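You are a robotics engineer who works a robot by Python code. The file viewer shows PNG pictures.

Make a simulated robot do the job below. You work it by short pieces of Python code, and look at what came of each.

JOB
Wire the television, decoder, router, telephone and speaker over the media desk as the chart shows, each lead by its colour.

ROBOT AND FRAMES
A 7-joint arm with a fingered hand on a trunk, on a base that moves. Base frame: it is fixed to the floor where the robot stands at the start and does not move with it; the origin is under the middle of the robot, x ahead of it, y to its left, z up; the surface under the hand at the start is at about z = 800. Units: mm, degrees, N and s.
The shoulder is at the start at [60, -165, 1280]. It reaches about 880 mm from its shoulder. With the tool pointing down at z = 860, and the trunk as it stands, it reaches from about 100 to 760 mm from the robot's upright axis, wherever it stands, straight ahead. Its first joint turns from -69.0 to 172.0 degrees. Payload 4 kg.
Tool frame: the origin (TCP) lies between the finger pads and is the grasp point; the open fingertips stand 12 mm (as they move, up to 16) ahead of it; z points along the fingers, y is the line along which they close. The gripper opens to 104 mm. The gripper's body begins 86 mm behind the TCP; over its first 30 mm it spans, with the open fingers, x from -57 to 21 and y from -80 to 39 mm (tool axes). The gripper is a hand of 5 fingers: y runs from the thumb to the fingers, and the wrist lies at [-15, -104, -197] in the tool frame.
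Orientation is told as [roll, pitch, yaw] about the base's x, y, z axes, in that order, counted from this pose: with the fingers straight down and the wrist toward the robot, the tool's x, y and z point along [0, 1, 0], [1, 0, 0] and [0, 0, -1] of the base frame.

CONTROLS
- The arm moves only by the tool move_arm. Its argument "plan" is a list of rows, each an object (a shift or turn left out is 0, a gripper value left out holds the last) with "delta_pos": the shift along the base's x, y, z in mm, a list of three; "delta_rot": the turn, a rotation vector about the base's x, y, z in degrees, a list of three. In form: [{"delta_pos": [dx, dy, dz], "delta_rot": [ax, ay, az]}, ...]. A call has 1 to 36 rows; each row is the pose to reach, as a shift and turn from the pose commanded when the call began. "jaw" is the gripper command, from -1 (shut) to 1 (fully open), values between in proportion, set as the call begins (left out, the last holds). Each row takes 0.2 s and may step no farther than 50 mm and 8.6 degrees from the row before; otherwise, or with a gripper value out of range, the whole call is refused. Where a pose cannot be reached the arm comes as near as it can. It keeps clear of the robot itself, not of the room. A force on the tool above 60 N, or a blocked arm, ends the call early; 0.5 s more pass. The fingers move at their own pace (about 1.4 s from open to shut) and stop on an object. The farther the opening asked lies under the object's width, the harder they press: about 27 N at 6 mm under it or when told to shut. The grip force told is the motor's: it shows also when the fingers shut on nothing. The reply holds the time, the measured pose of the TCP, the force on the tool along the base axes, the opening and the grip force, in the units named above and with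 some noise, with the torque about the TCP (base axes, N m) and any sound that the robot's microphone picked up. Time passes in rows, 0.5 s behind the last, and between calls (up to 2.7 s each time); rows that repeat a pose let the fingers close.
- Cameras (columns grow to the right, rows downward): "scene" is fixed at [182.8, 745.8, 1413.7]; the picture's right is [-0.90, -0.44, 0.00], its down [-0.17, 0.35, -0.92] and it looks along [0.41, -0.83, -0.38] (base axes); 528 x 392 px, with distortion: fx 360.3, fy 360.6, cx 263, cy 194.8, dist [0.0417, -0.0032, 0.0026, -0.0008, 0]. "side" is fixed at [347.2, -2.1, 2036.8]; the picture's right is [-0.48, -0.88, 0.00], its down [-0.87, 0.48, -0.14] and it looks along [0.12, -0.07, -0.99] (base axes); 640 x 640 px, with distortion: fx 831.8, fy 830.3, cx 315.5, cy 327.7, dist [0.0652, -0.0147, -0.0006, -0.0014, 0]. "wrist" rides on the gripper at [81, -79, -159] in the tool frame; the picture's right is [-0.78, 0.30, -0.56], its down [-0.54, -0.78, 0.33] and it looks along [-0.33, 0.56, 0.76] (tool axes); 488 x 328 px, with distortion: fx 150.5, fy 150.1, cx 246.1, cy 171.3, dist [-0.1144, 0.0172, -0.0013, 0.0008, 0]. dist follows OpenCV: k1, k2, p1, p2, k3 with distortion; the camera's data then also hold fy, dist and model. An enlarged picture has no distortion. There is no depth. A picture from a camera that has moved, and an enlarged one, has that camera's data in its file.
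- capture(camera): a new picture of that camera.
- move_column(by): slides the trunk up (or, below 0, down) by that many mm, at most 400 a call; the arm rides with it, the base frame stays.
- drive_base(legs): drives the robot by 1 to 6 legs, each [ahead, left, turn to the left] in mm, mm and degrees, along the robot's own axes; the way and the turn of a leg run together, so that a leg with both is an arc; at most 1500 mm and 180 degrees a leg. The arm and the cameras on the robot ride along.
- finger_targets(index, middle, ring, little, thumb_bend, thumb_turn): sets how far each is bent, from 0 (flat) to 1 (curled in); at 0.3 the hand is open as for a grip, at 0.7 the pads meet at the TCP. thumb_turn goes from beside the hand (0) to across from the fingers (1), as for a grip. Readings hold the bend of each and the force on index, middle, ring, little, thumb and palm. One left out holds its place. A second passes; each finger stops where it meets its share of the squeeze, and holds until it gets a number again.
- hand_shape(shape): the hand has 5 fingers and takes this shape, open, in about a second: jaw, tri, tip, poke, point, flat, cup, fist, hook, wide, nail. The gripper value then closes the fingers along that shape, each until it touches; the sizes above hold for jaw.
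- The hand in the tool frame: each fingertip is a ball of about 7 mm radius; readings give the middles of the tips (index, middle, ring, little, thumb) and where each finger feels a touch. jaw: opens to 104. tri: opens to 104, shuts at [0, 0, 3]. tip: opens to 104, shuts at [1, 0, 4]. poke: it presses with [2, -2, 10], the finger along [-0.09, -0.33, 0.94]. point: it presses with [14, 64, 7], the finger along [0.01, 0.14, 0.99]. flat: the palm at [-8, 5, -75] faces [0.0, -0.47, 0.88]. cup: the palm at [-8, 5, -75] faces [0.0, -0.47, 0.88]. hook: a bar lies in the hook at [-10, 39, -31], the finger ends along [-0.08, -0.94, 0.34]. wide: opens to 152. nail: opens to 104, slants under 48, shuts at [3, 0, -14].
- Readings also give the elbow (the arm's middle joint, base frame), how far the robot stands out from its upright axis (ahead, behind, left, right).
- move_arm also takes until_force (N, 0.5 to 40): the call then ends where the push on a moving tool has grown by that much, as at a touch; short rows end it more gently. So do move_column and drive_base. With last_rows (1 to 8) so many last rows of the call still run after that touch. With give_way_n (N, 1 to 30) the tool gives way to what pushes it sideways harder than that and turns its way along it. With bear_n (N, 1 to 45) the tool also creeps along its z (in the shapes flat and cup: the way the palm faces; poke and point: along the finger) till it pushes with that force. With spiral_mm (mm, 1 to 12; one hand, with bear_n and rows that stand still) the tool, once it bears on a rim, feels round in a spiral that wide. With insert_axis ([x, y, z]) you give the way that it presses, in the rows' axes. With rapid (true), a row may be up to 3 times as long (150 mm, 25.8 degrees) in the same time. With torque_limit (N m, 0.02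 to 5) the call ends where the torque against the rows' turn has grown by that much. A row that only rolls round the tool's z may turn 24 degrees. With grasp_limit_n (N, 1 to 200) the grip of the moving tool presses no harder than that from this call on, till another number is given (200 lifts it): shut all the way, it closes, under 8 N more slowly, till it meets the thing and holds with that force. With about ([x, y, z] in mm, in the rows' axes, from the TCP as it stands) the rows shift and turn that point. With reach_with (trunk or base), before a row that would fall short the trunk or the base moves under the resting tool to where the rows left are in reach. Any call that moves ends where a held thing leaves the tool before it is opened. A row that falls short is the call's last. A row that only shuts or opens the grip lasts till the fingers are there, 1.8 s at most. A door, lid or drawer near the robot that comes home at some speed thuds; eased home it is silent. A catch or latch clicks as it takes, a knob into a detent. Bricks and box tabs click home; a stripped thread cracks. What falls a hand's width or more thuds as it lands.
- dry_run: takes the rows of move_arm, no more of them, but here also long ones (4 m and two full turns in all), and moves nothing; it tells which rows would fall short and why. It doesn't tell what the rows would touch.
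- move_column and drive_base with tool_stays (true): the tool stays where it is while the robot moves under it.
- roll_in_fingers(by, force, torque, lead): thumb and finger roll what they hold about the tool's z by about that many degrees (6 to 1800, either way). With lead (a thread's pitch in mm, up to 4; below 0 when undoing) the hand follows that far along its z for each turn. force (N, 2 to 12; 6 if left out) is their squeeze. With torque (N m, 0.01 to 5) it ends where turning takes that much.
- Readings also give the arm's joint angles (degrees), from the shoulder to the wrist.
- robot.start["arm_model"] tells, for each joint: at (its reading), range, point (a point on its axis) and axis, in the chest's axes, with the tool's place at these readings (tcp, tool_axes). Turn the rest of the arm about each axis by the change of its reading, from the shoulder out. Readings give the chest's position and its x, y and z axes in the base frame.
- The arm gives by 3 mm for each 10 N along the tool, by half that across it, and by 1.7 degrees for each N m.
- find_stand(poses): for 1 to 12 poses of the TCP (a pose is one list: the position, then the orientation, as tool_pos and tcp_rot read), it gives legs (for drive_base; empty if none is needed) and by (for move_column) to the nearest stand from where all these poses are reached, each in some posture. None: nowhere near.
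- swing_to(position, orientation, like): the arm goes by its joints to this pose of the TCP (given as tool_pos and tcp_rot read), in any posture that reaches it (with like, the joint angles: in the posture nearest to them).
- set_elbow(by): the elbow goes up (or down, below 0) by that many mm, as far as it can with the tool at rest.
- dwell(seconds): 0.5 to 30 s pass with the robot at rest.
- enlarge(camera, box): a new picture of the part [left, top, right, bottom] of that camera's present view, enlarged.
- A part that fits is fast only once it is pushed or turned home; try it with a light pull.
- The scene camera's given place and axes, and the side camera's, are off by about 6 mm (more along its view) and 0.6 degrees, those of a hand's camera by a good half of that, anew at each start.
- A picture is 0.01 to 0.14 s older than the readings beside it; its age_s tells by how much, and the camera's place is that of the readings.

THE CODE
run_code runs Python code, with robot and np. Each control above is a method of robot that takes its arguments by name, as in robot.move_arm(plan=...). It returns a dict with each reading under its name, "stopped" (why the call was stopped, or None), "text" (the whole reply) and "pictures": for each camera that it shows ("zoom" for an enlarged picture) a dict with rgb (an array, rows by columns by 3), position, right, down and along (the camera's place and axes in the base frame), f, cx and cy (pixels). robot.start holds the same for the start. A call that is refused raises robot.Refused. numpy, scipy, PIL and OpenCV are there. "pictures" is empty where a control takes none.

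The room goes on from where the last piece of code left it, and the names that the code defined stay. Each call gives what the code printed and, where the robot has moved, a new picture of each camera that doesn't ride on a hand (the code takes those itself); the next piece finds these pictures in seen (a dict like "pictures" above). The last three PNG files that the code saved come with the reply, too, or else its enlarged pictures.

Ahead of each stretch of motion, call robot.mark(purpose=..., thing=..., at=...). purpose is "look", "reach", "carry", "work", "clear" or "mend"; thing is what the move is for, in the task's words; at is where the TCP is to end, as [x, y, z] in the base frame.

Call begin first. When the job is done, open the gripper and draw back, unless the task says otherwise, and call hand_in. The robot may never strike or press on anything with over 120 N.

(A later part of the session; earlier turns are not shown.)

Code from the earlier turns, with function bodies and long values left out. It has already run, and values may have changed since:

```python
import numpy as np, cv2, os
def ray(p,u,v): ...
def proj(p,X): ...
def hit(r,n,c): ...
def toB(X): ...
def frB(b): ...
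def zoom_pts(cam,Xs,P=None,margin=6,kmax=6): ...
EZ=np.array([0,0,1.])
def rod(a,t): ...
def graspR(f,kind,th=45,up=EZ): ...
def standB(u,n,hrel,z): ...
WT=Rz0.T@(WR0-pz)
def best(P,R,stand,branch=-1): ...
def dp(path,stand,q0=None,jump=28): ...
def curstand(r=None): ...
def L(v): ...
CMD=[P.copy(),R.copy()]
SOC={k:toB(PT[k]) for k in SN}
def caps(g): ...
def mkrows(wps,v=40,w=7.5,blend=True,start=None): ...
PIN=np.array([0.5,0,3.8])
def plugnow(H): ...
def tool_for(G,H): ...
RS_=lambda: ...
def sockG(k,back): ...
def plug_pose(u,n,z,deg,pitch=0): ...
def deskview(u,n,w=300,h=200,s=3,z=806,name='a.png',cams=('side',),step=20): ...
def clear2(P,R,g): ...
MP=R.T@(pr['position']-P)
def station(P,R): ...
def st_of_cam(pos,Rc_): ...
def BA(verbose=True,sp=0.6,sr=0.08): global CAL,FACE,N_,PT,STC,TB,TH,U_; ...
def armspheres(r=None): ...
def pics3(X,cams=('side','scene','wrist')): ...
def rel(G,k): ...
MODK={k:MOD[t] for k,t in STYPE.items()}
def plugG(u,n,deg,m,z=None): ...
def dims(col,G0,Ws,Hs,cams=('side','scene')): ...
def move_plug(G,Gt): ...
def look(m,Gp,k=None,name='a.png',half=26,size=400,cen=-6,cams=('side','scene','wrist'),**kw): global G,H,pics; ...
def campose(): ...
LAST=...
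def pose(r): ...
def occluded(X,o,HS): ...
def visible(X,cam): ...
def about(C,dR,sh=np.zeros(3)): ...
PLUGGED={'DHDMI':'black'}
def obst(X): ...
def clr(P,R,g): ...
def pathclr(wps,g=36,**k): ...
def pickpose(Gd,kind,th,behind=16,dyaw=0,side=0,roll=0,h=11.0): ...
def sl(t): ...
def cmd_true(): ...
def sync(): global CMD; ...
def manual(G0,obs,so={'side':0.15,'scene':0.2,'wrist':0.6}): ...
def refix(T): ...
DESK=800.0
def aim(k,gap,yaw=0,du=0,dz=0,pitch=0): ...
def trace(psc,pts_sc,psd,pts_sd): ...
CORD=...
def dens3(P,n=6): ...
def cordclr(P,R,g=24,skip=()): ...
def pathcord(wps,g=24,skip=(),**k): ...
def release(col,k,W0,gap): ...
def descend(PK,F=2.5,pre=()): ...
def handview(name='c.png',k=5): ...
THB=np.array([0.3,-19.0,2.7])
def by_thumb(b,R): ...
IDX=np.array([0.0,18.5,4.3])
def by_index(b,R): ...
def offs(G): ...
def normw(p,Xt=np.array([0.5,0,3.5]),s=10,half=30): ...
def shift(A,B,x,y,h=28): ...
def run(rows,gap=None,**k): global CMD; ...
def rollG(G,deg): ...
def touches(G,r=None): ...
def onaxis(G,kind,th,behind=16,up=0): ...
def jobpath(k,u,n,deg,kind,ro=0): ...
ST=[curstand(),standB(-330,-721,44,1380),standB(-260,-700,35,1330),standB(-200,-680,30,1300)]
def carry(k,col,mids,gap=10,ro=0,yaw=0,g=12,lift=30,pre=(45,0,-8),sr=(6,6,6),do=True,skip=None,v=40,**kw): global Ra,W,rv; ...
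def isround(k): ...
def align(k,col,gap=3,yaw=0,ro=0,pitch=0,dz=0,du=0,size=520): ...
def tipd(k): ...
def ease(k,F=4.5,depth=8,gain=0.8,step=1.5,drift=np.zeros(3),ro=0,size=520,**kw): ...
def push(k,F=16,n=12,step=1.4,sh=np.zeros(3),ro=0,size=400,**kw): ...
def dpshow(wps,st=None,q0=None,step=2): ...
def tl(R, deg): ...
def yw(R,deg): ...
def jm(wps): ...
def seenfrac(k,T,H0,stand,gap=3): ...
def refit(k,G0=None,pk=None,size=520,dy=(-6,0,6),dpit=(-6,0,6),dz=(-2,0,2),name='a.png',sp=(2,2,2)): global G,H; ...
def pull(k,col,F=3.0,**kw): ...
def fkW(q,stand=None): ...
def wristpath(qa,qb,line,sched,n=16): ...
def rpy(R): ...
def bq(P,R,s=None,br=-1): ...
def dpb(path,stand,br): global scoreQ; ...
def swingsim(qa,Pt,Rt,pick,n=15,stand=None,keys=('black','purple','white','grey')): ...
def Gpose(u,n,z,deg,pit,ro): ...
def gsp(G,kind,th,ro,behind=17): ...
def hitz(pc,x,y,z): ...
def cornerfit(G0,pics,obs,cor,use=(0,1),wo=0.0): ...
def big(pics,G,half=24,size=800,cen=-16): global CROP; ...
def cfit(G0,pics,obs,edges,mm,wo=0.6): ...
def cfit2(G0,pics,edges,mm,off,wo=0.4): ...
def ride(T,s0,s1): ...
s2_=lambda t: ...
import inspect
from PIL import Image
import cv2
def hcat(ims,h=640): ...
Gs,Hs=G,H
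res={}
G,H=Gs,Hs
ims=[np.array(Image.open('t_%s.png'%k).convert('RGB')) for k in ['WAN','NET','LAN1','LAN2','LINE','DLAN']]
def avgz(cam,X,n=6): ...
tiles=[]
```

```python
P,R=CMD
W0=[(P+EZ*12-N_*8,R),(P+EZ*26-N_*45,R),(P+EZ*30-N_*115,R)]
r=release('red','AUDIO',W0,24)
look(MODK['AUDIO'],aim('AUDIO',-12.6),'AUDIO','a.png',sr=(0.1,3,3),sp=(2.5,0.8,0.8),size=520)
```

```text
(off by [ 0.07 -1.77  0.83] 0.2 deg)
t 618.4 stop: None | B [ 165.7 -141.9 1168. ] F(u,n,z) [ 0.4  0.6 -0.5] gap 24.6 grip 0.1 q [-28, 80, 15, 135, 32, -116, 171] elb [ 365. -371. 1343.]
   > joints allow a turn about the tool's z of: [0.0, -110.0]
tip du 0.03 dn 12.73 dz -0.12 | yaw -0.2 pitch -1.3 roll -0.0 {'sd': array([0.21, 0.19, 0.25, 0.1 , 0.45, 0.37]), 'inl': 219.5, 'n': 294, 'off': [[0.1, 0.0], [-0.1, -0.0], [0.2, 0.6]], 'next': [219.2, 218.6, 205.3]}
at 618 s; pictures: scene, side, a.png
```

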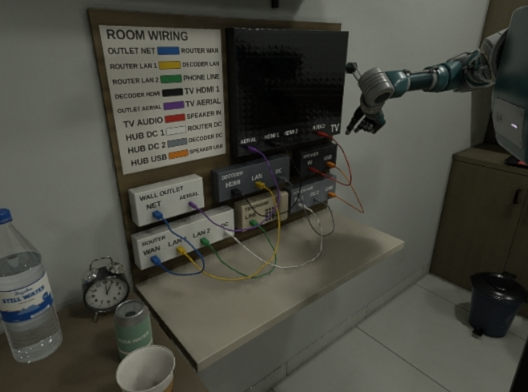

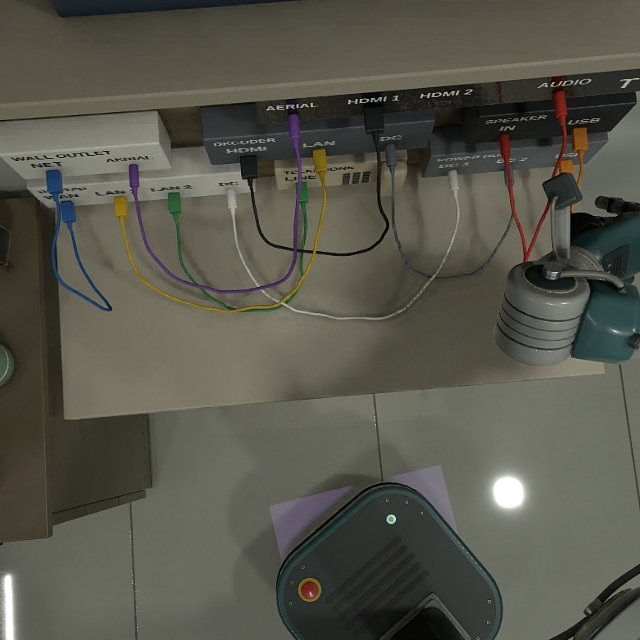

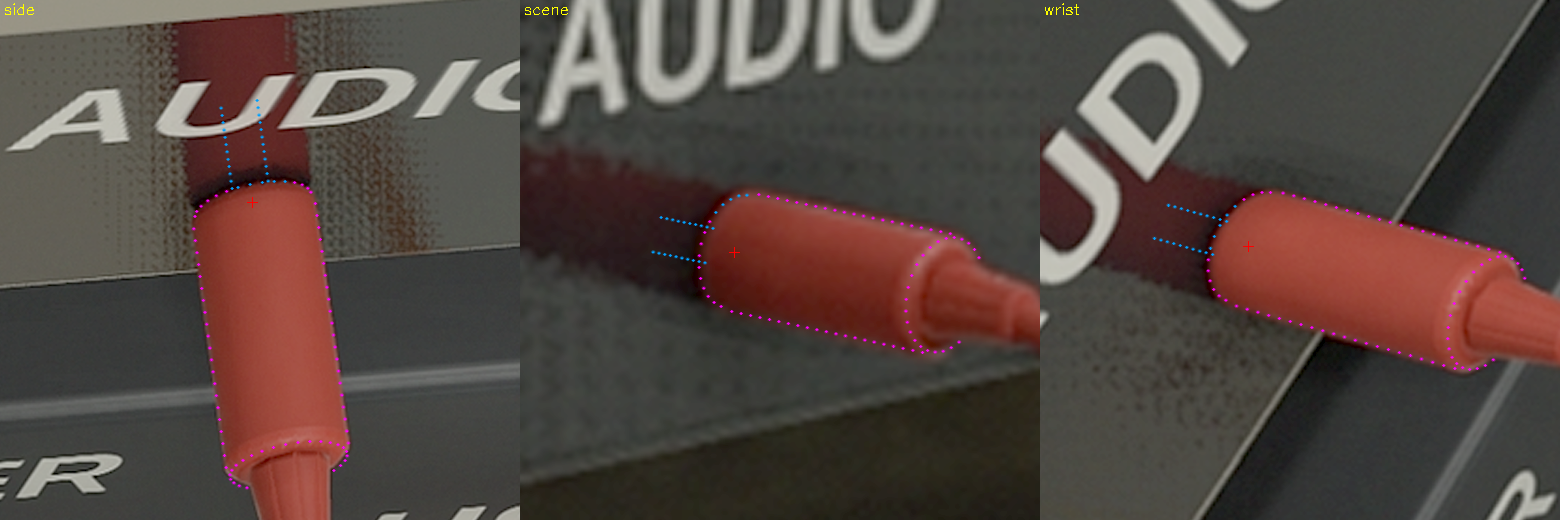

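```python
import types
fn=[k for k,v in globals().items() if isinstance(v,types.FunctionType)]
print(fn)
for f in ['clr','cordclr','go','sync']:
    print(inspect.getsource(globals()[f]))
print({k:(np.array(v).shape) for k,v in CORD.items()})
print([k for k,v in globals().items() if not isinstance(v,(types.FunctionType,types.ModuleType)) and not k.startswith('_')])
```

```text
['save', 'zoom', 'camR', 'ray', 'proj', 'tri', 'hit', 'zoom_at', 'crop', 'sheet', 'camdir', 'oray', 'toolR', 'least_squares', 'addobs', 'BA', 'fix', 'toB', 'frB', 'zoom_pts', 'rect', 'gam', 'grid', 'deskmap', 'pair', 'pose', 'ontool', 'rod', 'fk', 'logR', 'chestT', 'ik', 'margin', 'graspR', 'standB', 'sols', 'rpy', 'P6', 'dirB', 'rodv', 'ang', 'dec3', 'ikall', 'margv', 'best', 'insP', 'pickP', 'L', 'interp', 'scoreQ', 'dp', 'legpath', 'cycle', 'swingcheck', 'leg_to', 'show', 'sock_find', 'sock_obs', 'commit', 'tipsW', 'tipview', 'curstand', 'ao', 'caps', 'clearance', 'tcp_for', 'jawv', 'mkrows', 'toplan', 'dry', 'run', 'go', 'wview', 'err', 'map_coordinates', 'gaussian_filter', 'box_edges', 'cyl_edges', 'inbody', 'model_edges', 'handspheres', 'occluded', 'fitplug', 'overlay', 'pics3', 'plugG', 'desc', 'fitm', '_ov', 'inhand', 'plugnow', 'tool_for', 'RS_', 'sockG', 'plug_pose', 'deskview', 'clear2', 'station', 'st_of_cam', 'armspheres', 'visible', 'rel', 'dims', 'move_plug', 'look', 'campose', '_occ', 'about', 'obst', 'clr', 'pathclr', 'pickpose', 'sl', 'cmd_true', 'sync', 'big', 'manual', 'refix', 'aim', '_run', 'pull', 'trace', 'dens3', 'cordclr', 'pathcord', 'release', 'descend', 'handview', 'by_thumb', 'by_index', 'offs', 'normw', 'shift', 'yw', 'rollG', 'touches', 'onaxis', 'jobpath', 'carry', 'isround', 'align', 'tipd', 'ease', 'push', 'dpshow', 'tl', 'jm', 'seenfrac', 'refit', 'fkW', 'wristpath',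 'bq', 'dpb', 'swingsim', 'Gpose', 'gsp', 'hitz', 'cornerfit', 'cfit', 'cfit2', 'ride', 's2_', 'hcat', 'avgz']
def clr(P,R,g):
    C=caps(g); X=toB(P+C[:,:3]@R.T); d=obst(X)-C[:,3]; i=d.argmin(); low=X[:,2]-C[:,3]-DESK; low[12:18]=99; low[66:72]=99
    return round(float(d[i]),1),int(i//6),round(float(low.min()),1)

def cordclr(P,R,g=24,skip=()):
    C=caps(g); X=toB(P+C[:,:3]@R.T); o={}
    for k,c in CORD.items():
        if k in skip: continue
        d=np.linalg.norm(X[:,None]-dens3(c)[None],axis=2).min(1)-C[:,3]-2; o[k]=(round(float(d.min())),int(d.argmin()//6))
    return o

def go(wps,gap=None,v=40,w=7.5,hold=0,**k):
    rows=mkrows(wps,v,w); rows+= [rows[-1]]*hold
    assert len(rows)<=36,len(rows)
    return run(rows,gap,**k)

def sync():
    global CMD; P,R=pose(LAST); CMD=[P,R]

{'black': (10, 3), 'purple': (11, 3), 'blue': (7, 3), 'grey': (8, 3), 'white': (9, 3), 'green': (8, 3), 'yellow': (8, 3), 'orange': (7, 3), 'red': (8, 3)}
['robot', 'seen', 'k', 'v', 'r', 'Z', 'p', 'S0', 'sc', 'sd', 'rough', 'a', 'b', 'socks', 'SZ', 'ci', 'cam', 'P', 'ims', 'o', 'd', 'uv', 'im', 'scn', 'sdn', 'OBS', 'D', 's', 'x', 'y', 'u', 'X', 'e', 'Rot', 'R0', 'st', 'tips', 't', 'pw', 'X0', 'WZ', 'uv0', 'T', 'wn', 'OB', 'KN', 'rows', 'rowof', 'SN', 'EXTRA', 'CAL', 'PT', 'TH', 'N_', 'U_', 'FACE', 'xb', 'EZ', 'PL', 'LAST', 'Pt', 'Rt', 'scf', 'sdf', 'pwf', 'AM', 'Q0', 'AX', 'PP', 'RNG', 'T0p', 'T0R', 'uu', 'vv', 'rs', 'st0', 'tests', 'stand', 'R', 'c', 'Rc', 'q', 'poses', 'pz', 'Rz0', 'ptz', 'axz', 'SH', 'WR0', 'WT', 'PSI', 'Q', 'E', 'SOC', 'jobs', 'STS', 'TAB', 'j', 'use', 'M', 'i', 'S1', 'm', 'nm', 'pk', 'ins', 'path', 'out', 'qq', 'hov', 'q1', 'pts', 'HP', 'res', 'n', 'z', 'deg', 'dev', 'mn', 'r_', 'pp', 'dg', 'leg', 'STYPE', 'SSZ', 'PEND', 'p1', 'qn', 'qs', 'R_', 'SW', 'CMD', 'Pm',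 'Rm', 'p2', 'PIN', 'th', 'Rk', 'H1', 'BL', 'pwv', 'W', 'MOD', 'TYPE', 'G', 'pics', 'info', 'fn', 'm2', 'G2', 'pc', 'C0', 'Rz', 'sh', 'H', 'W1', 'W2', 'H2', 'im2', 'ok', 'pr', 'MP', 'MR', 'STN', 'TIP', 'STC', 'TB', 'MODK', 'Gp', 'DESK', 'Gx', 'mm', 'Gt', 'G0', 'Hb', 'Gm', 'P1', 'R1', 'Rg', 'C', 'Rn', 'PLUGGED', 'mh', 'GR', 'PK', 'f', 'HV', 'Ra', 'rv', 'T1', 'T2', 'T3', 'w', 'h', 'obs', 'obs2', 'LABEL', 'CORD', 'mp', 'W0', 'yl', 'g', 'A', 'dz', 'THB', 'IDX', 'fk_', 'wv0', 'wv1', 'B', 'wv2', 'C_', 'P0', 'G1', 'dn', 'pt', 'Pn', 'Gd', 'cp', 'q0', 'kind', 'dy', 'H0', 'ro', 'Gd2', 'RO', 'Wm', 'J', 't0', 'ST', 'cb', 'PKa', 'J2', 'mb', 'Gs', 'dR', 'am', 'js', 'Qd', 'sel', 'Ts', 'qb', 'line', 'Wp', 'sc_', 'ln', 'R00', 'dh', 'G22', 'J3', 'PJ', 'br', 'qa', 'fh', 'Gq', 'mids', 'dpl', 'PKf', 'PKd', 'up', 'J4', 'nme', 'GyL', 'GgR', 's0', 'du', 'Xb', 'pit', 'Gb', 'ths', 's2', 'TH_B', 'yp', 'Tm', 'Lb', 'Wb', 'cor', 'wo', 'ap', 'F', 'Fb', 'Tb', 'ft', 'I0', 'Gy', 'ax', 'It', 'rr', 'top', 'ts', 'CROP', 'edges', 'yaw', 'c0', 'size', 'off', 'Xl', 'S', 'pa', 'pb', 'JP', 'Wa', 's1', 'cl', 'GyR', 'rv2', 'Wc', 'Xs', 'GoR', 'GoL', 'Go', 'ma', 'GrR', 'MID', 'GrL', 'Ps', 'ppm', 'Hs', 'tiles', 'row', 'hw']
at 618 s; pictures: none, as the robot has not moved
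```

```python
print(PIN,THB,IDX,MP,WT,TH)
for s in ST: print(toB(np.array([s[0],s[1],0])).round(), round(s[2]-np.degrees(TH)),s[3])
print(curstand())
a=robot.enlarge(camera='scene',box=[60,170,260,370])['pictures']['zoom']['rgb']
b=robot.enlarge(camera='side',box=[0,130,230,400])['pictures']['zoom']['rgb']
Image.fromarray(np.clip((hcat([a,b],800)/255.)**0.7*255,0,255).astype(np.uint8)).save('b.png')
```

```text
[0.5 0.  3.8] [  0.3 -19.    2.7] [ 0.  18.5  4.3] [  82.24  -78.32 -158.32] [ -14.98 -104.39 -197.27] -0.4153704356653156
[-330. -722.    0.] 44 1282.8
[-330. -721.    0.] 44 1380
[-260. -700.    0.] 35 1330
[-200. -680.    0.] 30 1300
(-5.4, 18.2, 11.0, 1399.0)
at 618 s; pictures: b.png
```

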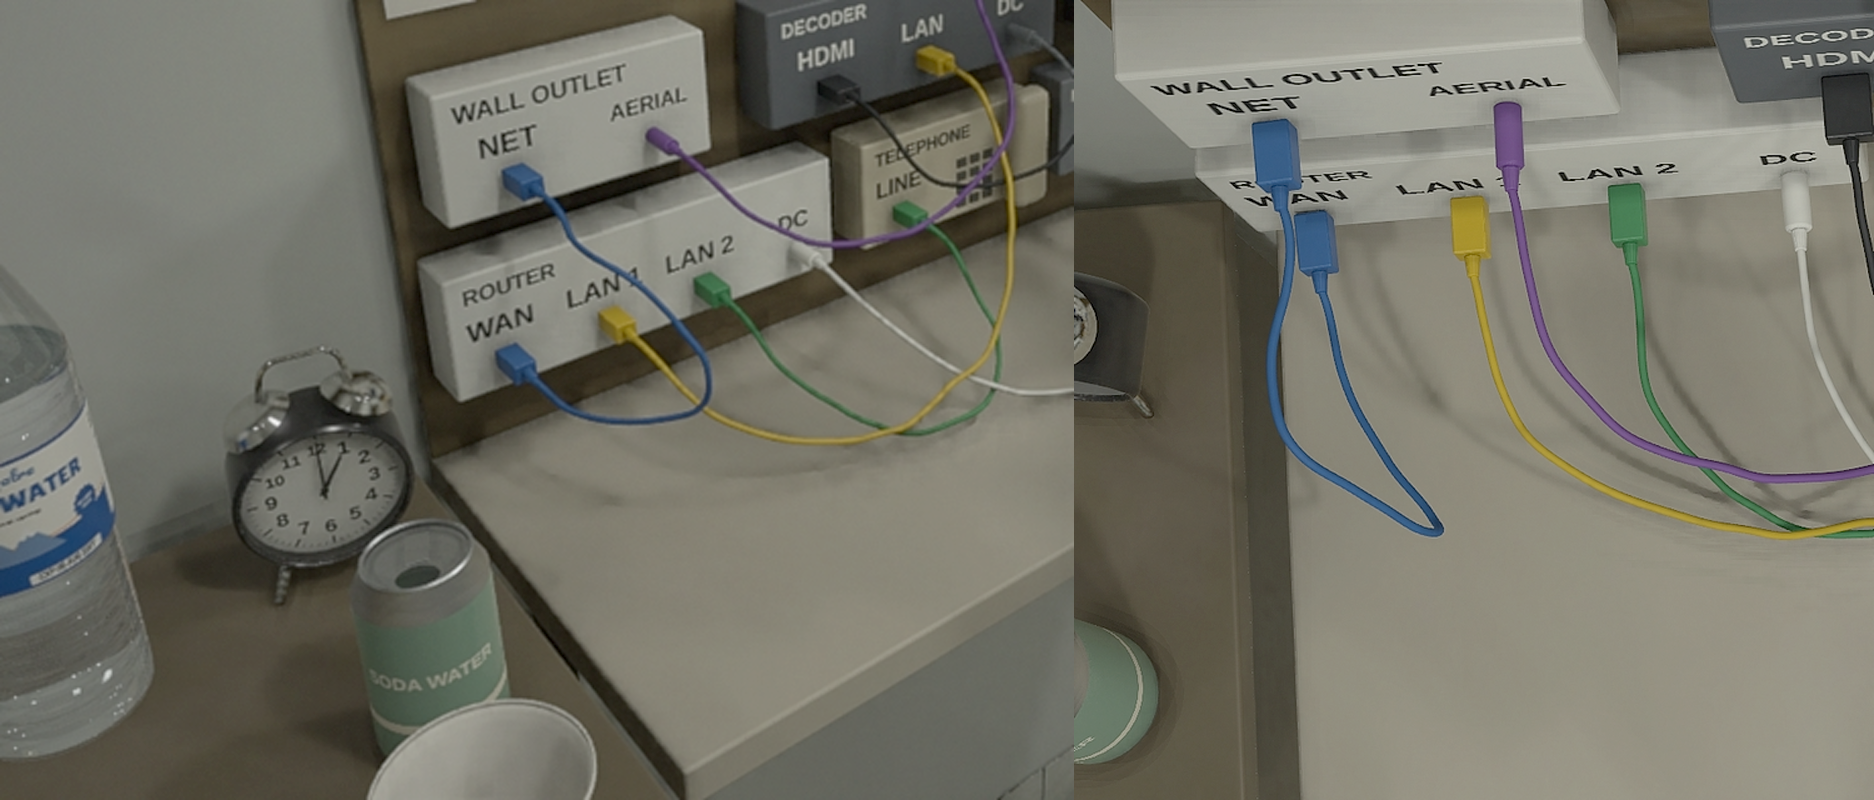

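```python
pa=zoom_pts('scene',[frB(x) for x in ([-640,-250,850],[-340,-220,900],[-439,0,1040],[-600,0,980])]); pb=zoom_pts('side',[frB(x) for x in ([-600,-250,900],[-340,-220,900],[-439,0,1040],[-600,0,980])])
def gridim(p,k=2,step=50):
    im=np.clip((p['rgb']/255.)**0.7*255,0,255).astype(np.uint8); im=cv2.resize(im,None,fx=k,fy=k,interpolation=cv2.INTER_CUBIC)
    for x in range(0,p['rgb'].shape[1],step): cv2.line(im,(x*k,0),(x*k,im.shape[0]),(255,255,0),1); cv2.putText(im,str(x),(x*k+2,12),0,0.45,(255,255,0))
    for y in range(0,p['rgb'].shape[0],step): cv2.line(im,(0,y*k),(im.shape[1],y*k),(255,255,0),1); cv2.putText(im,str(y),(2,y*k+12),0,0.45,(255,255,0))
    return im
Image.fromarray(gridim(pa,3)).save('a.png'); Image.fromarray(gridim(pb,2)).save('b.png')
```

```text
at 618 s; pictures: a.png, b.png
```

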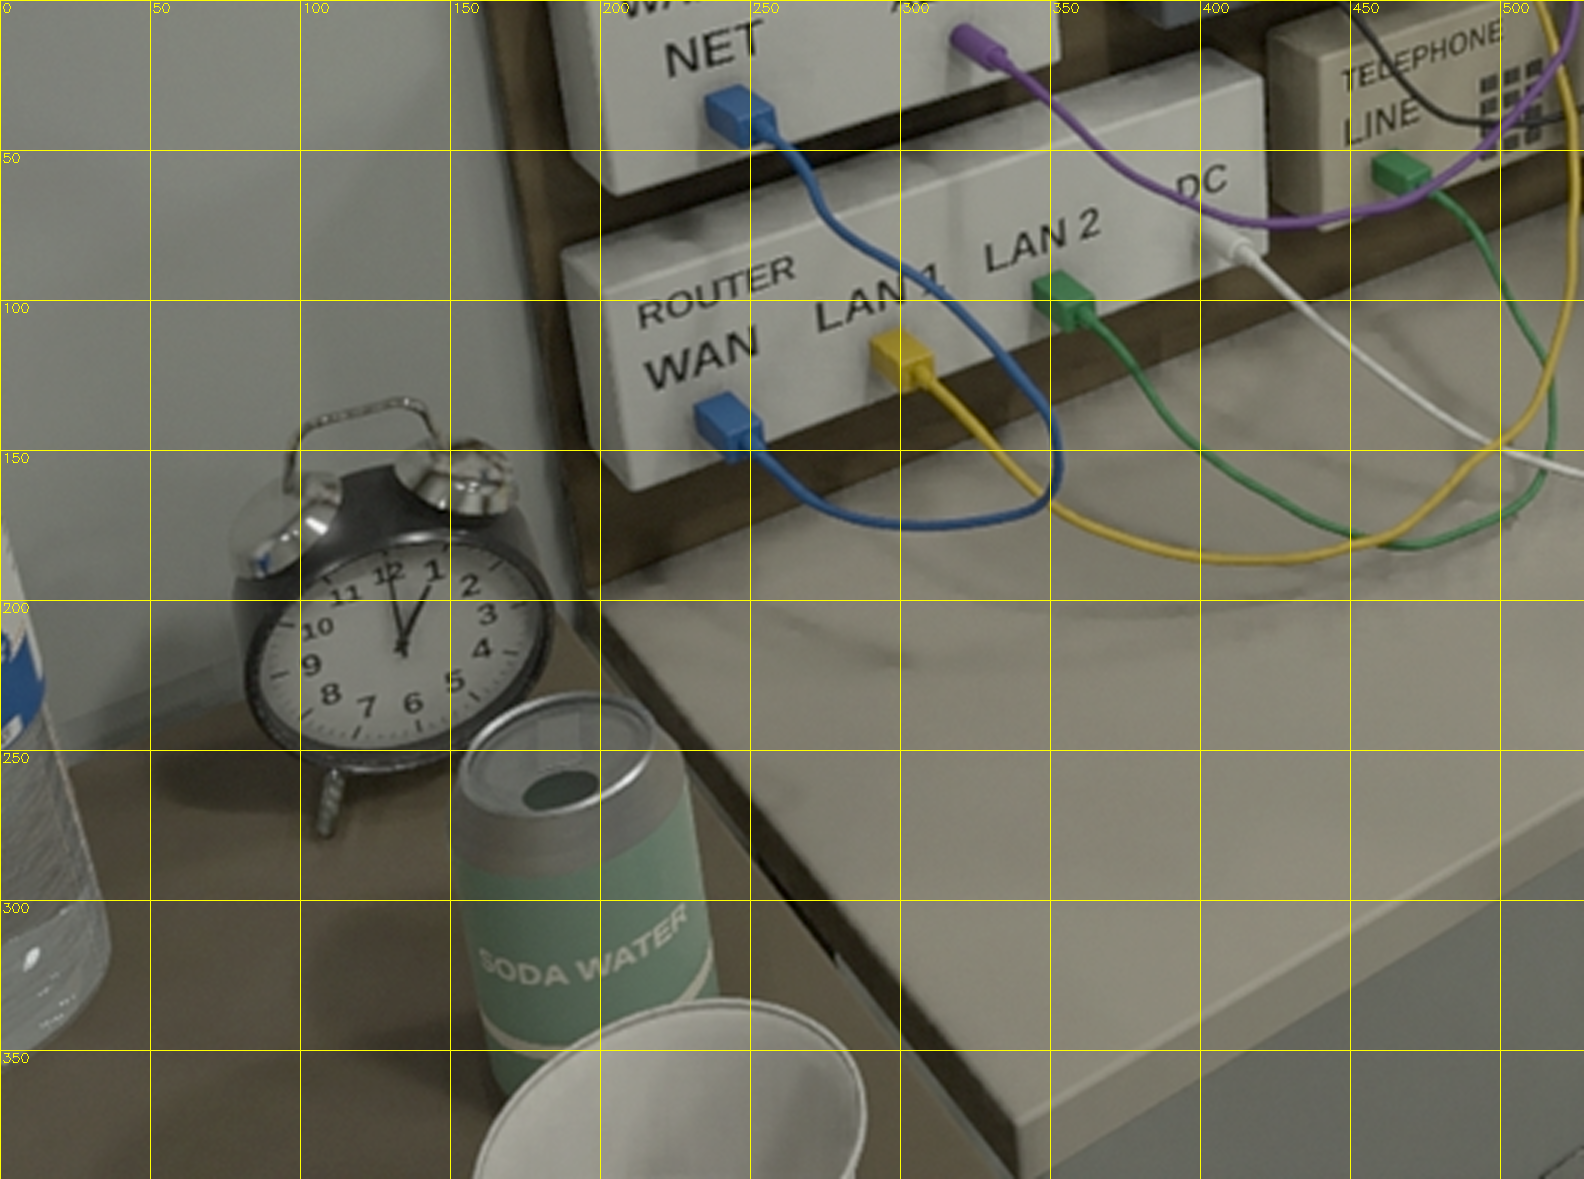

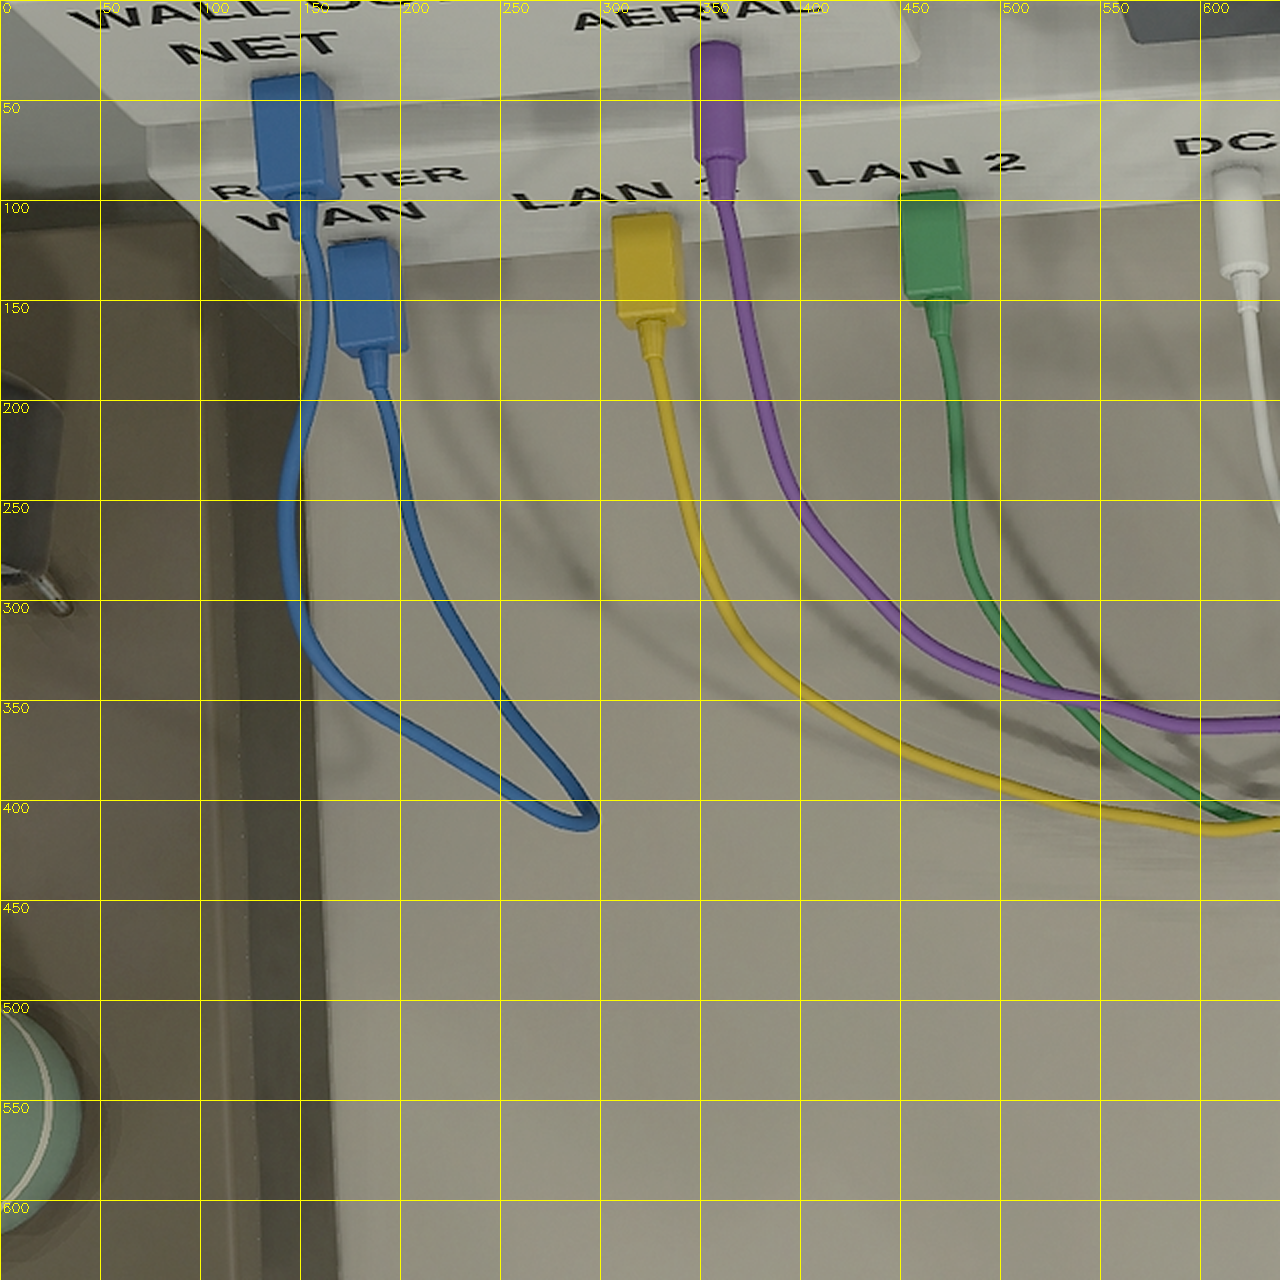

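```python
psc=np.array([(778,134),(808,170),(828,215),(875,255),(940,295),(1000,355),(1045,410),(1058,465),(1040,508),(980,522),(910,526),(840,514),(795,482),(760,447)])/3
psd=np.array([(303,235),(319,290),(312,380),(290,470),(287,560),(305,640),(350,700),(430,745),(510,795),(570,824),(593,818),(565,775),(510,715),(440,610),(408,520),(395,440),(380,390)])/2
cb_=trace(pa,psc,pb,psd); print(cb_.round())
ysc=np.array([(930,378),(985,435),(1050,505),(1130,543),(1250,561),(1370,540),(1440,500),(1520,425),(1565,320)])/3
ysd=np.array([(655,360),(680,470),(705,565),(750,645),(830,710),(950,765),(1080,808),(1220,830),(1279,824)])/2
print(trace(pa,ysc[:6],pb,ysd).round()); print(CORD['yellow']); print(CORD['purple'])
# clock foot, can rim
print(toB(hit(*ray(pb,66/2,610/2),800)) if False else '')
```

```text
[[-436.  -41. 1017.]
 [-437.  -66. 1013.]
 [-444.  -97. 1010.]
 [-443. -130. 1008.]
 [-431. -149.  997.]
 [-415. -159.  972.]
 [-404. -166.  949.]
 [-399. -164.  924.]
 [-404. -158.  905.]
 [-418. -138.  894.]
 [-434. -115.  887.]
 [-448.  -86.  883.]
 [-453.  -60.  885.]
 [-456.  -40.  891.]]
[[-383.  -38.  892.]
 [-379.  -72.  882.]
 [-371. -104.  863.]
 [-350. -127.  848.]
 [-309. -147.  832.]
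 [-261. -162.  829.]]
[[-384  -40  889]
 [-378  -90  872]
 [-340 -145  850]
 [-260 -178  845]
 [-185 -178  880]
 [-135 -150  940]
 [-112 -100  995]
 [-104  -40 1015]]
[[-342.64  -36.93 1016.64]
 [-340.9   -66.3  1001.81]
 [-334.5  -110.39  990.67]
 [-310.84 -142.9   981.66]
 [-269.52 -159.05  977.24]
 [-220.79 -167.24  982.18]
 [-184.47 -169.75 1004.13]
 [-149.21 -149.58 1037.37]
 [-142.04 -131.85 1080.1 ]
 [-137.78 -100.86 1114.49]
 [-132.95  -41.45 1137.9 ]]

at 618 s; pictures: none, as the robot has not moved
```

```python
CORD['blue']=cb_.copy()
SB=np.array([U_,N_,EZ]).T
cbd=dens3(cb_,4); cyd=dens3(CORD['yellow']); cpd=dens3(CORD['purple'])
wanc=SOC['WAN']-[0,18,0]
def obst2(X):
    sv=PLUGGED.pop('WAN')
    try: return obst(X)
    finally: PLUGGED['WAN']=sv
C28=caps(30); tipmask=np.ones(len(C28),bool); tipmask[15:18]=False; tipmask[69:72]=False
def ev(P,R):
    X=toB(P+C28[:,:3]@R.T); d=obst2(X)-C28[:,3]
    low=(X[:,2]-C28[:,3]-DESK).min()
    db=np.linalg.norm(X[:,None]-cbd[None],axis=2)-C28[:,3:4]-2.3
    do=(np.linalg.norm(X[:,None]-np.vstack([cyd,cpd])[None],axis=2)-C28[:,3:4]-2.3).min()
    dw=np.linalg.norm(np.maximum(np.abs(X-(SOC['WAN']-[0,14,0]))-[8,14,6.4],0),axis=1)-C28[:,3]
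    return d[tipmask].min(),int(np.where(tipmask,d,99).argmin()//6),low,db[:,:34].min(),db[tipmask][:,34:].min(),do,dw[tipmask].min()
out=[]
for kind in 'AB':
  for roll0 in (0,-90,90):
    for th in range(-10,76,5):
      for ya in range(-24,25,6):
        for ro in range(-24,25,6):
            if np.hypot(ya,ro)>25: continue
            Rg=graspR(N_,kind,th); up=EZ
            Rg=rod(EZ,np.radians(ya))@rod(N_,np.radians(ro))@Rg
            Rg=rod(N_,np.radians(roll0))@Rg
            P=frB(wanc)-Rg@PIN; e=ev(P,Rg)
            s=min(e[0],e[2]-10,e[3]+5,e[4]+12,e[5]+5,e[6]+15)
            out.append((s-0.15*np.hypot(ya,ro),kind,roll0,th,ya,ro,np.round(e).tolist()))
out.sort(key=lambda x:-x[0])
for kind in 'AB':
  for roll0 in (0,-90,90):
    for o in [o for o in out if o[1]==kind and o[2]==roll0][:6]: print(round(o[0],1),o[1:])
    print()
```

```text
12.0 ('A', 0, 45, 0, 6, [13.0, 2.0, 76.0, 22.0, 3.0, 32.0, 10.0])
11.6 ('A', 0, 55, -6, 12, [14.0, 11.0, 73.0, 13.0, 7.0, 32.0, 11.0])
11.6 ('A', 0, 50, -6, 12, [14.0, 13.0, 73.0, 18.0, 5.0, 32.0, 11.0])
11.5 ('A', 0, 50, 0, 6, [12.0, 2.0, 76.0, 17.0, 7.0, 32.0, 11.0])
11.1 ('A', 0, 45, 0, 12, [13.0, 2.0, 74.0, 13.0, 2.0, 29.0, 10.0])
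11.1 ('A', 0, 55, 0, 6, [12.0, 2.0, 75.0, 13.0, 8.0, 33.0, 11.0])

-3.7 ('A', -90, 5, 18, -12, [-0.0, 14.0, 13.0, -1.0, -7.0, 43.0, 10.0])
-4.2 ('A', -90, 0, 18, -6, [2.0, 14.0, 13.0, -6.0, -11.0, 36.0, 10.0])
-5.3 ('A', -90, -5, 18, 6, [-0.0, 14.0, 8.0, -4.0, -9.0, 28.0, 10.0])
-7.3 ('A', -90, -5, 18, 0, [7.0, 14.0, 10.0, -10.0, -14.0, 30.0, 10.0])
-8.1 ('A', -90, 0, 18, 0, [-5.0, 14.0, 11.0, -1.0, -6.0, 35.0, 10.0])
-8.1 ('A', -90, -10, 18, 6, [7.0, 2.0, 5.0, -10.0, -14.0, 24.0, 10.0])

11.4 ('A', 90, 0, 6, 6, [13.0, 2.0, 41.0, 8.0, 5.0, 55.0, 11.0])
10.8 ('A', 90, 0, 0, 0, [16.0, 2.0, 45.0, 6.0, 3.0, 49.0, 12.0])
10.7 ('A', 90, 0, 6, 12, [13.0, 2.0, 41.0, 8.0, 5.0, 55.0, 11.0])
10.0 ('A', 90, -5, 6, 18, [13.0, 2.0, 43.0, 10.0, 7.0, 58.0, 10.0])
9.9 ('A', 90, -5, 6, 12, [13.0, 2.0, 42.0, 7.0, 7.0, 61.0, 11.0])
9.3 ('A', 90, -10, 6, 24, [13.0, 2.0, 45.0, 8.0, 9.0, 57.0, 10.0])

8.4 ('B', 0, 25, 6, 24, [16.0, 10.0, 27.0, 7.0, 10.0, 7.0, 8.0])
6.0 ('B', 0, 40, 0, 0, [15.0, 2.0, 78.0, 1.0, 16.0, 11.0, 11.0])
5.8 ('B', 0, 45, -6, 6, [9.0, 12.0, 78.0, 2.0, 15.0, 10.0, 10.0])
5.5 ('B', 0, 20, 12, 18, [13.0, 10.0, 19.0, 12.0, 8.0, 4.0, 8.0])
4.8 ('B', 0, 45, 6, 0, [8.0, 12.0, 78.0, 2.0, 17.0, 1.0, 10.0])
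4.1 ('B', 0, 40, 18, -12, [11.0, 11.0, 74.0, 2.0, 14.0, 5.0, 8.0])

12.5 ('B', -90, 15, 0, 0, [14.0, 7.0, 45.0, 8.0, 10.0, 70.0, 11.0])
11.4 ('B', -90, 0, -6, 6, [13.0, 2.0, 41.0, 8.0, 5.0, 55.0, 11.0])
10.8 ('B', -90, 0, 0, 0, [16.0, 2.0, 45.0, 6.0, 3.0, 49.0, 12.0])
10.7 ('B', -90, 0, -6, 12, [13.0, 2.0, 41.0, 8.0, 5.0, 55.0, 11.0])
10.0 ('B', -90, 5, -6, 18, [13.0, 2.0, 43.0, 10.0, 7.0, 58.0, 10.0])
10.0 ('B', -90, 15, -6, 6, [11.0, 7.0, 42.0, 9.0, 11.0, 68.0, 11.0])

1.2 ('B', 90, 50, -6, -24, [5.0, 10.0, 32.0, 37.0, 18.0, 0.0, 9.0])
-2.6 ('B', 90, 50, 0, -24, [5.0, 10.0, 19.0, 48.0, 17.0, -4.0, 10.0])
-3.7 ('B', 90, -5, -18, -12, [-0.0, 14.0, 13.0, -1.0, -7.0, 43.0, 10.0])
-4.2 ('B', 90, 0, -18, -6, [2.0, 14.0, 13.0, -6.0, -11.0, 36.0, 10.0])
-4.8 ('B', 90, 30, -24, -6, [3.0, 8.0, 32.0, -4.0, -4.0, -6.0, 9.0])
-5.3 ('B', 90, 5, -18, 6, [-0.0, 14.0, 8.0, -4.0, -9.0, 28.0, 10.0])
at 618 s; pictures: none, as the robot has not moved
```

```python
def Rw(th,ya,ro): return rod(EZ,np.radians(ya))@rod(N_,np.radians(ro))@graspR(N_,'A',th)
Rg=Rw(50,-6,10); Pg=frB(wanc)-Rg@PIN
print(np.round(ev(Pg,Rg)))
wanpts=np.array([SOC['WAN']+[x,y,z] for x in(-8,0,8) for y in(-28,-21,-14,-7,0) for z in(-6.4,6.4)])
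def ev2(P,R):
    X=toB(P+C28[:,:3]@R.T); d=obst2(X)-C28[:,3]; d[~tipmask]+=6
    db=(np.linalg.norm(X[:,None]-cbd[None],axis=2)-C28[:,3:4]-2.3).min()
    do=(np.linalg.norm(X[:,None]-np.vstack([cyd,cpd])[None],axis=2)-C28[:,3:4]-2.3).min()
    dw=(np.linalg.norm(np.maximum(np.abs(X-(SOC['WAN']-[0,14,0]))-[8,14,6.4],0),axis=1)-C28[:,3]).min()
    return d.min(),db,do,dw
print(np.round(ev2(Pg,Rg),1))
# clearance field over offsets (u,n,z) at this orientation
us=np.arange(-90,11,10); ns=np.arange(-160,1,10); zs=np.arange(0,171,10)
Fd=np.zeros((len(us),len(ns),len(zs),4))
for i,u_ in enumerate(us):
  for j,n_ in enumerate(ns):
    for l,z_ in enumerate(zs): Fd[i,j,l]=ev2(Pg+SB@[u_,n_,z_],Rg)
Sc=np.minimum(np.minimum(Fd[...,0],Fd[...,1]+5),np.minimum(Fd[...,2]+5,Fd[...,3]+6))
for n_ in(0,-20,-50,-100):
    j=list(ns).index(n_); print('n',n_,'  u=',us)
    for l in range(len(zs)-1,-1,-1):
        if zs[l]<=60 or zs[l]%30==0: print('%4d'%zs[l],' '.join('%4d'%x for x in Sc[:,j,l]))
```

```text
[10. 13. 74. 18.  5. 33. 11.]
[10.3  5.5 32.6  5.3]
n 0   u= [-90 -80 -70 -60 -50 -40 -30 -20 -10   0  10]
 150   12   12   12   12   12   12   12   10    8    8    8
 120   12   12   12   12   12    7   -2   -9   -9   -8   -3
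  90    5    5    5    7   12    3   -6   -7   -7   -1    3
  60  -12  -12  -12  -12   -8    1    6   -1   -6    0   -8
  50  -12  -12  -12  -12   -9    0    8    0   -2   -3  -11
  40  -12  -12  -12  -12   -9    0   10    8    4   -5  -10
  30  -12  -12  -12  -12   -9    0   10   12    5   -3   -6
  20  -12  -12  -12  -12   -9    0    2    3    4    4    2
  10  -15  -15  -15  -14  -12   -8   -4   -2    1   11    4
   0  -25  -25  -24  -22  -19  -15  -10   -4    1   10    1
n -20   u= [-90 -80 -70 -60 -50 -40 -30 -20 -10   0  10]
 150   32   32   32   32   28   21   14   10    8    8    8
 120   27   32   32   28   18    9    0   -7   -8   -8    0
  90    5    5    5    5    8   11    6   -1   -2   -1    7
  60  -12  -12  -12  -12  -12   -2    3   -3   -2    1   -6
  50  -12  -12  -12  -12  -12   -2    3   -3    0   -2  -10
  40  -12  -12  -12  -12  -12   -2    7    5    3   -5  -12
  30  -12  -12  -12  -12  -12   -2    7   12    3   -5   -8
  20  -12  -12  -12  -12  -12   -2    7    5    8    2    1
  10  -12  -12  -12  -12  -12   -2    4   -2    3   11    7
   0  -12  -12  -12  -12  -12   -2    0   -1    6    8    5
n -50   u= [-90 -80 -70 -60 -50 -40 -30 -20 -10   0  10]
 150   56   58   54   45   38   32   27   22   16   13   16
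 120   27   32   35   35   27   19   11    2   -3    1    7
  90    5    5    5    5    8   10    1   -3   -2    1   -2
  60  -12  -12  -12  -12   -5    3    2   -3   -4   -5   -3
  50  -12  -12  -12  -12   -5    3    2   -6   -2   -2   -4
  40  -12  -12  -12  -12   -5    3    7    3    5   -2   -5
  30  -12  -12  -12  -12   -5    3   13   13    4   -4  -13
  20  -12  -12  -12  -12   -5    3   13   13    8    0   -4
  10  -12  -12  -12  -12   -5    3   12    4    3    8    4
   0  -12  -12  -12  -12   -5    3    7    0    0    6    7
n -100   u= [-90 -80 -70 -60 -50 -40 -30 -20 -10   0  10]
 150   66   67   59   51   43   35   27   21   18   18   23
 120   37   38   40   38   28   18    9    2   -4    3   12
  90   12   15   20   26   24   15    7    0   -1   -4   -4
  60   10   14   18   23   28   24   15    7    0   -1   -4
  50   10   14   18   23   28   27   19   11    2   -3   -1
  40   10   14   18   23   28   31   22   14    5   -1   -1
  30   10   14   18   23   28   33   26   17    9    1   -4
  20   10   14   18   23   28   31   28   20   12    4   -2
  10    5   10   17   20   20   21   23   17    8    0    0
   0   -3    3   10   10   10   11   14   13    5   -2    0
at 618 s; pictures: none, as the robot has not moved
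```

```python
def wp(u_,n_,z_,R=None): R=Rg if R is None else R; return (frB(wanc+[u_,n_,z_])-R@PIN,R)
ENT=[wp(-45,-170,190),wp(-45,-140,90),wp(-33,-100,35),wp(-27,-45,28),wp(-20,-20,28),wp(0,-12,14),wp(0,0,0)]
print([np.round(ev2(*w)).tolist() for w in ENT])
res=[]
for su in range(-380,-139,30):
  for sn in (-680,-710,-740):
    for h in (25,35,45):
      for zc in (1399,1340,1283):
        s=standB(su,sn,h,zc); v,qs=dp(ENT+[wp(0,10,0)],s,jump=40)
        if v>5: res.append((round(v),su,sn,h,zc,qs[0].round().astype(int).tolist(),qs[-2].round().astype(int).tolist()))
for zc in (1399,1340,1283):
    print(zc)
    for x in sorted([r_ for r_ in res if r_[4]==zc],key=lambda x:-x[0]-0.03*x[1])[:10]: print(x)
```

```text
[[141.0, 84.0, 175.0, 230.0], [64.0, 35.0, 138.0, 142.0], [39.0, 22.0, 96.0, 83.0], [14.0, 12.0, 73.0, 29.0], [18.0, 8.0, 61.0, 8.0], [23.0, 3.0, 37.0, 5.0], [10.0, 5.0, 33.0, 5.0]]
1399
(17, -230, -680, 45, 1399, [97, 13, -130, 86, -92, 96, 49], [64, 13, -116, 32, -117, 79, 17])
(19, -320, -680, 25, 1399, [98, 1, -128, 91, -96, 95, 47], [66, 0, -126, 34, -117, 75, 16])
(17, -260, -680, 35, 1399, [96, 5, -128, 86, -93, 97, 47], [64, 2, -124, 27, -113, 76, 14])
(17, -260, -680, 45, 1399, [97, 18, -128, 93, -95, 98, 51], [68, 18, -126, 44, -111, 76, 24])
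(17, -260, -710, 45, 1399, [97, 20, -130, 90, -96, 96, 47], [66, 15, -126, 32, -109, 73, 16])
(19, -350, -680, 25, 1399, [98, 6, -128, 97, -99, 96, 49], [68, 6, -128, 44, -118, 75, 20])
(18, -320, -680, 35, 1399, [98, 14, -129, 98, -97, 96, 52], [70, 14, -128, 49, -115, 76, 24])
(18, -320, -740, 45, 1399, [97, 31, -129, 98, -103, 97, 46], [67, 24, -126, 40, -112, 70, 17])
(17, -290, -680, 35, 1399, [96, 10, -127, 92, -96, 98, 49], [67, 9, -126, 40, -114, 76, 20])
(17, -290, -710, 45, 1399, [97, 25, -128, 96, -99, 97, 49], [69, 21, -128, 43, -110, 73, 21])
1340
(17, -200, -680, 45, 1340, [104, 9, -130, 83, -85, 98, 44], [74, 12, -128, 40, -105, 81, 19])
(19, -290, -680, 25, 1340, [106, -3, -127, 89, -88, 96, 43], [71, 2, -117, 42, -122, 84, 15])
(19, -290, -710, 25, 1340, [105, -2, -128, 85, -89, 95, 38], [67, -2, -109, 28, -129, 81, 5])
(18, -260, -680, 35, 1340, [106, 5, -129, 90, -86, 96, 45], [74, 10, -125, 47, -112, 82, 20])
(17, -230, -680, 35, 1340, [105, 0, -130, 82, -83, 96, 42], [73, 3, -127, 35, -108, 81, 15])
(17, -230, -710, 45, 1340, [105, 16, -130, 87, -88, 98, 42], [70, 18, -113, 40, -119, 83, 15])
(19, -320, -710, 25, 1340, [106, 3, -128, 91, -92, 95, 40], [74, 3, -126, 41, -114, 78, 13])
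(18, -290, -680, 35, 1340, [106, 10, -128, 96, -89, 97, 48], [77, 15, -127, 55, -113, 81, 24])
(18, -290, -740, 35, 1340, [104, 14, -128, 88, -94, 97, 38], [70, 11, -115, 33, -120, 78, 8])
(17, -260, -710, 35, 1340, [104, 8, -128, 86, -90, 98, 40], [71, 7, -121, 35, -114, 80, 12])
1283
(17, -200, -680, 35, 1283, [111, -4, -130, 77, -77, 98, 36], [79, 1, -129, 37, -103, 85, 14])
(19, -290, -680, 25, 1283, [115, -3, -127, 91, -80, 95, 39], [81, 5, -124, 54, -112, 86, 18])
(19, -290, -740, 25, 1283, [111, 0, -128, 82, -86, 96, 30], [77, -2, -128, 30, -107, 79, 4])
(17, -230, -680, 35, 1283, [112, 1, -128, 85, -79, 98, 39], [81, 8, -127, 49, -106, 85, 19])
(17, -230, -710, 35, 1283, [112, 2, -130, 81, -81, 97, 35], [79, 5, -127, 38, -105, 83, 12])
(15, -170, -710, 45, 1283, [109, 6, -132, 74, -80, 100, 33], [78, 7, -131, 28, -98, 82, 9])
(14, -140, -680, 45, 1283, [108, 0, -131, 69, -77, 101, 34], [77, 2, -132, 24, -96, 84, 9])
(19, -320, -740, 25, 1283, [112, 5, -127, 89, -88, 96, 33], [77, 7, -119, 42, -118, 82, 7])
(18, -290, -710, 25, 1283, [112, 0, -126, 87, -85, 97, 35], [79, 3, -124, 44, -112, 83, 12])
(17, -260, -680, 25, 1283, [112, -6, -125, 84, -81, 98, 37], [81, -2, -129, 45, -105, 84, 15])
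at 618 s; pictures: none, as the robot has not moved
```

```python
qc=np.radians(LAST['joint angles']); s0=curstand(); Tc=pose(LAST)
def full(s,ENT_,v=45,w=8):
    T0=ride(Tc,s0,s); return [T0]+mkrows(ENT_,v=v,w=w,start=T0)
res=[]
for su in range(-380,-139,40):
  for sn in (-680,-720,-760):
    for h in (25,35,45,55,65):
      for zc in (1399,1300):
        s=standB(su,sn,h,zc)
        b_=min(best(*ENT[-1],s,-1)[0],best(*ENT[1],s,-1)[0])
        if b_>-50: res.append((round(b_),su,sn,h,zc,bq(*ENT[1],s)[1],bq(*ENT[-1],s)[1]))
for zc in (1399,1300):
    print(zc)
    for x in sorted([r_ for r_ in res if r_[4]==zc],key=lambda x:-x[0]-0.02*x[1])[:12]: print(x)
```

```text
1399
(22, -220, -680, 65, 1399, [82, 39, -125, 84, 75, -93, -129], [67, 40, -123, 54, 70, -76, -150])
(24, -340, -760, 65, 1399, [78, 61, -122, 94, 60, -91, -136], [34, 6, 63, 55, -72, -62, 140])
(23, -300, -760, 65, 1399, [77, 56, -118, 88, 62, -92, -138], [44, 5, 75, 48, -91, -57, 145])
(22, -260, -720, 65, 1399, [81, 47, -125, 87, 70, -92, -132], [37, 1, 58, 52, -78, -67, 149])
(24, -380, -760, 55, 1399, [79, 54, -123, 95, 58, -91, -137], [31, 4, 48, 55, -65, -65, 141])
(24, -380, -760, 65, 1399, [74, 68, -118, 100, 55, -91, -136], [59, 6, 115, 61, -123, -31, 139])
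(22, -300, -720, 55, 1399, [81, 39, -125, 88, 68, -92, -133], [33, -1, 39, 53, -66, -72, 150])
(22, -300, -720, 65, 1399, [79, 54, -123, 94, 65, -93, -131], [30, 2, 52, 60, -67, -70, 144])
(21, -260, -680, 55, 1399, [82, 31, -125, 86, 73, -94, -129], [68, 33, -124, 55, 67, -77, -150])
(22, -340, -760, 55, 1399, [81, 47, -125, 89, 63, -90, -138], [37, 3, 50, 48, -72, -65, 146])
(21, -300, -680, 65, 1399, [81, 50, -126, 99, 68, -93, -124], [63, 53, -117, 69, 59, -77, -145])
(20, -260, -680, 65, 1399, [80, 45, -123, 92, 70, -95, -126], [66, 47, -120, 62, 65, -76, -147])
1300
(19, -180, -760, 65, 1300, [94, 40, -128, 75, 80, -95, -146], [55, 5, 61, 40, -90, -73, 150])
(18, -140, -720, 65, 1300, [93, 32, -128, 71, 84, -97, -143], [55, 0, 59, 40, -91, -77, 153])
(19, -220, -760, 55, 1300, [94, 32, -126, 77, 78, -96, -146], [50, 1, 40, 41, -75, -78, 149])
(17, -140, -680, 65, 1300, [95, 30, -130, 77, 88, -97, -137], [44, -2, 37, 53, -71, -88, 151])
(19, -260, -720, 45, 1300, [95, 22, -128, 84, 80, -96, -140], [39, 0, 8, 55, -50, -91, 150])
(19, -260, -760, 45, 1300, [93, 24, -125, 78, 76, -96, -147], [47, -1, 18, 41, -59, -83, 151])
(18, -220, -720, 45, 1300, [94, 16, -128, 75, 83, -96, -143], [46, -5, 15, 43, -59, -87, 154])
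(18, -220, -720, 55, 1300, [96, 30, -129, 83, 82, -96, -139], [40, 1, 23, 55, -59, -89, 148])
(18, -220, -760, 65, 1300, [95, 47, -128, 84, 76, -97, -143], [45, 6, 48, 52, -73, -78, 143])
(17, -180, -680, 55, 1300, [95, 22, -128, 79, 86, -98, -137], [40, -3, 19, 54, -59, -93, 152])
(17, -180, -680, 65, 1300, [96, 36, -129, 87, 85, -98, -133], [36, 1, 31, 64, -62, -91, 147])
(17, -180, -720, 55, 1300, [93, 24, -126, 73, 82, -98, -143], [49, -3, 33, 42, -71, -84, 153])
at 618 s; pictures: none, as the robot has not moved
```

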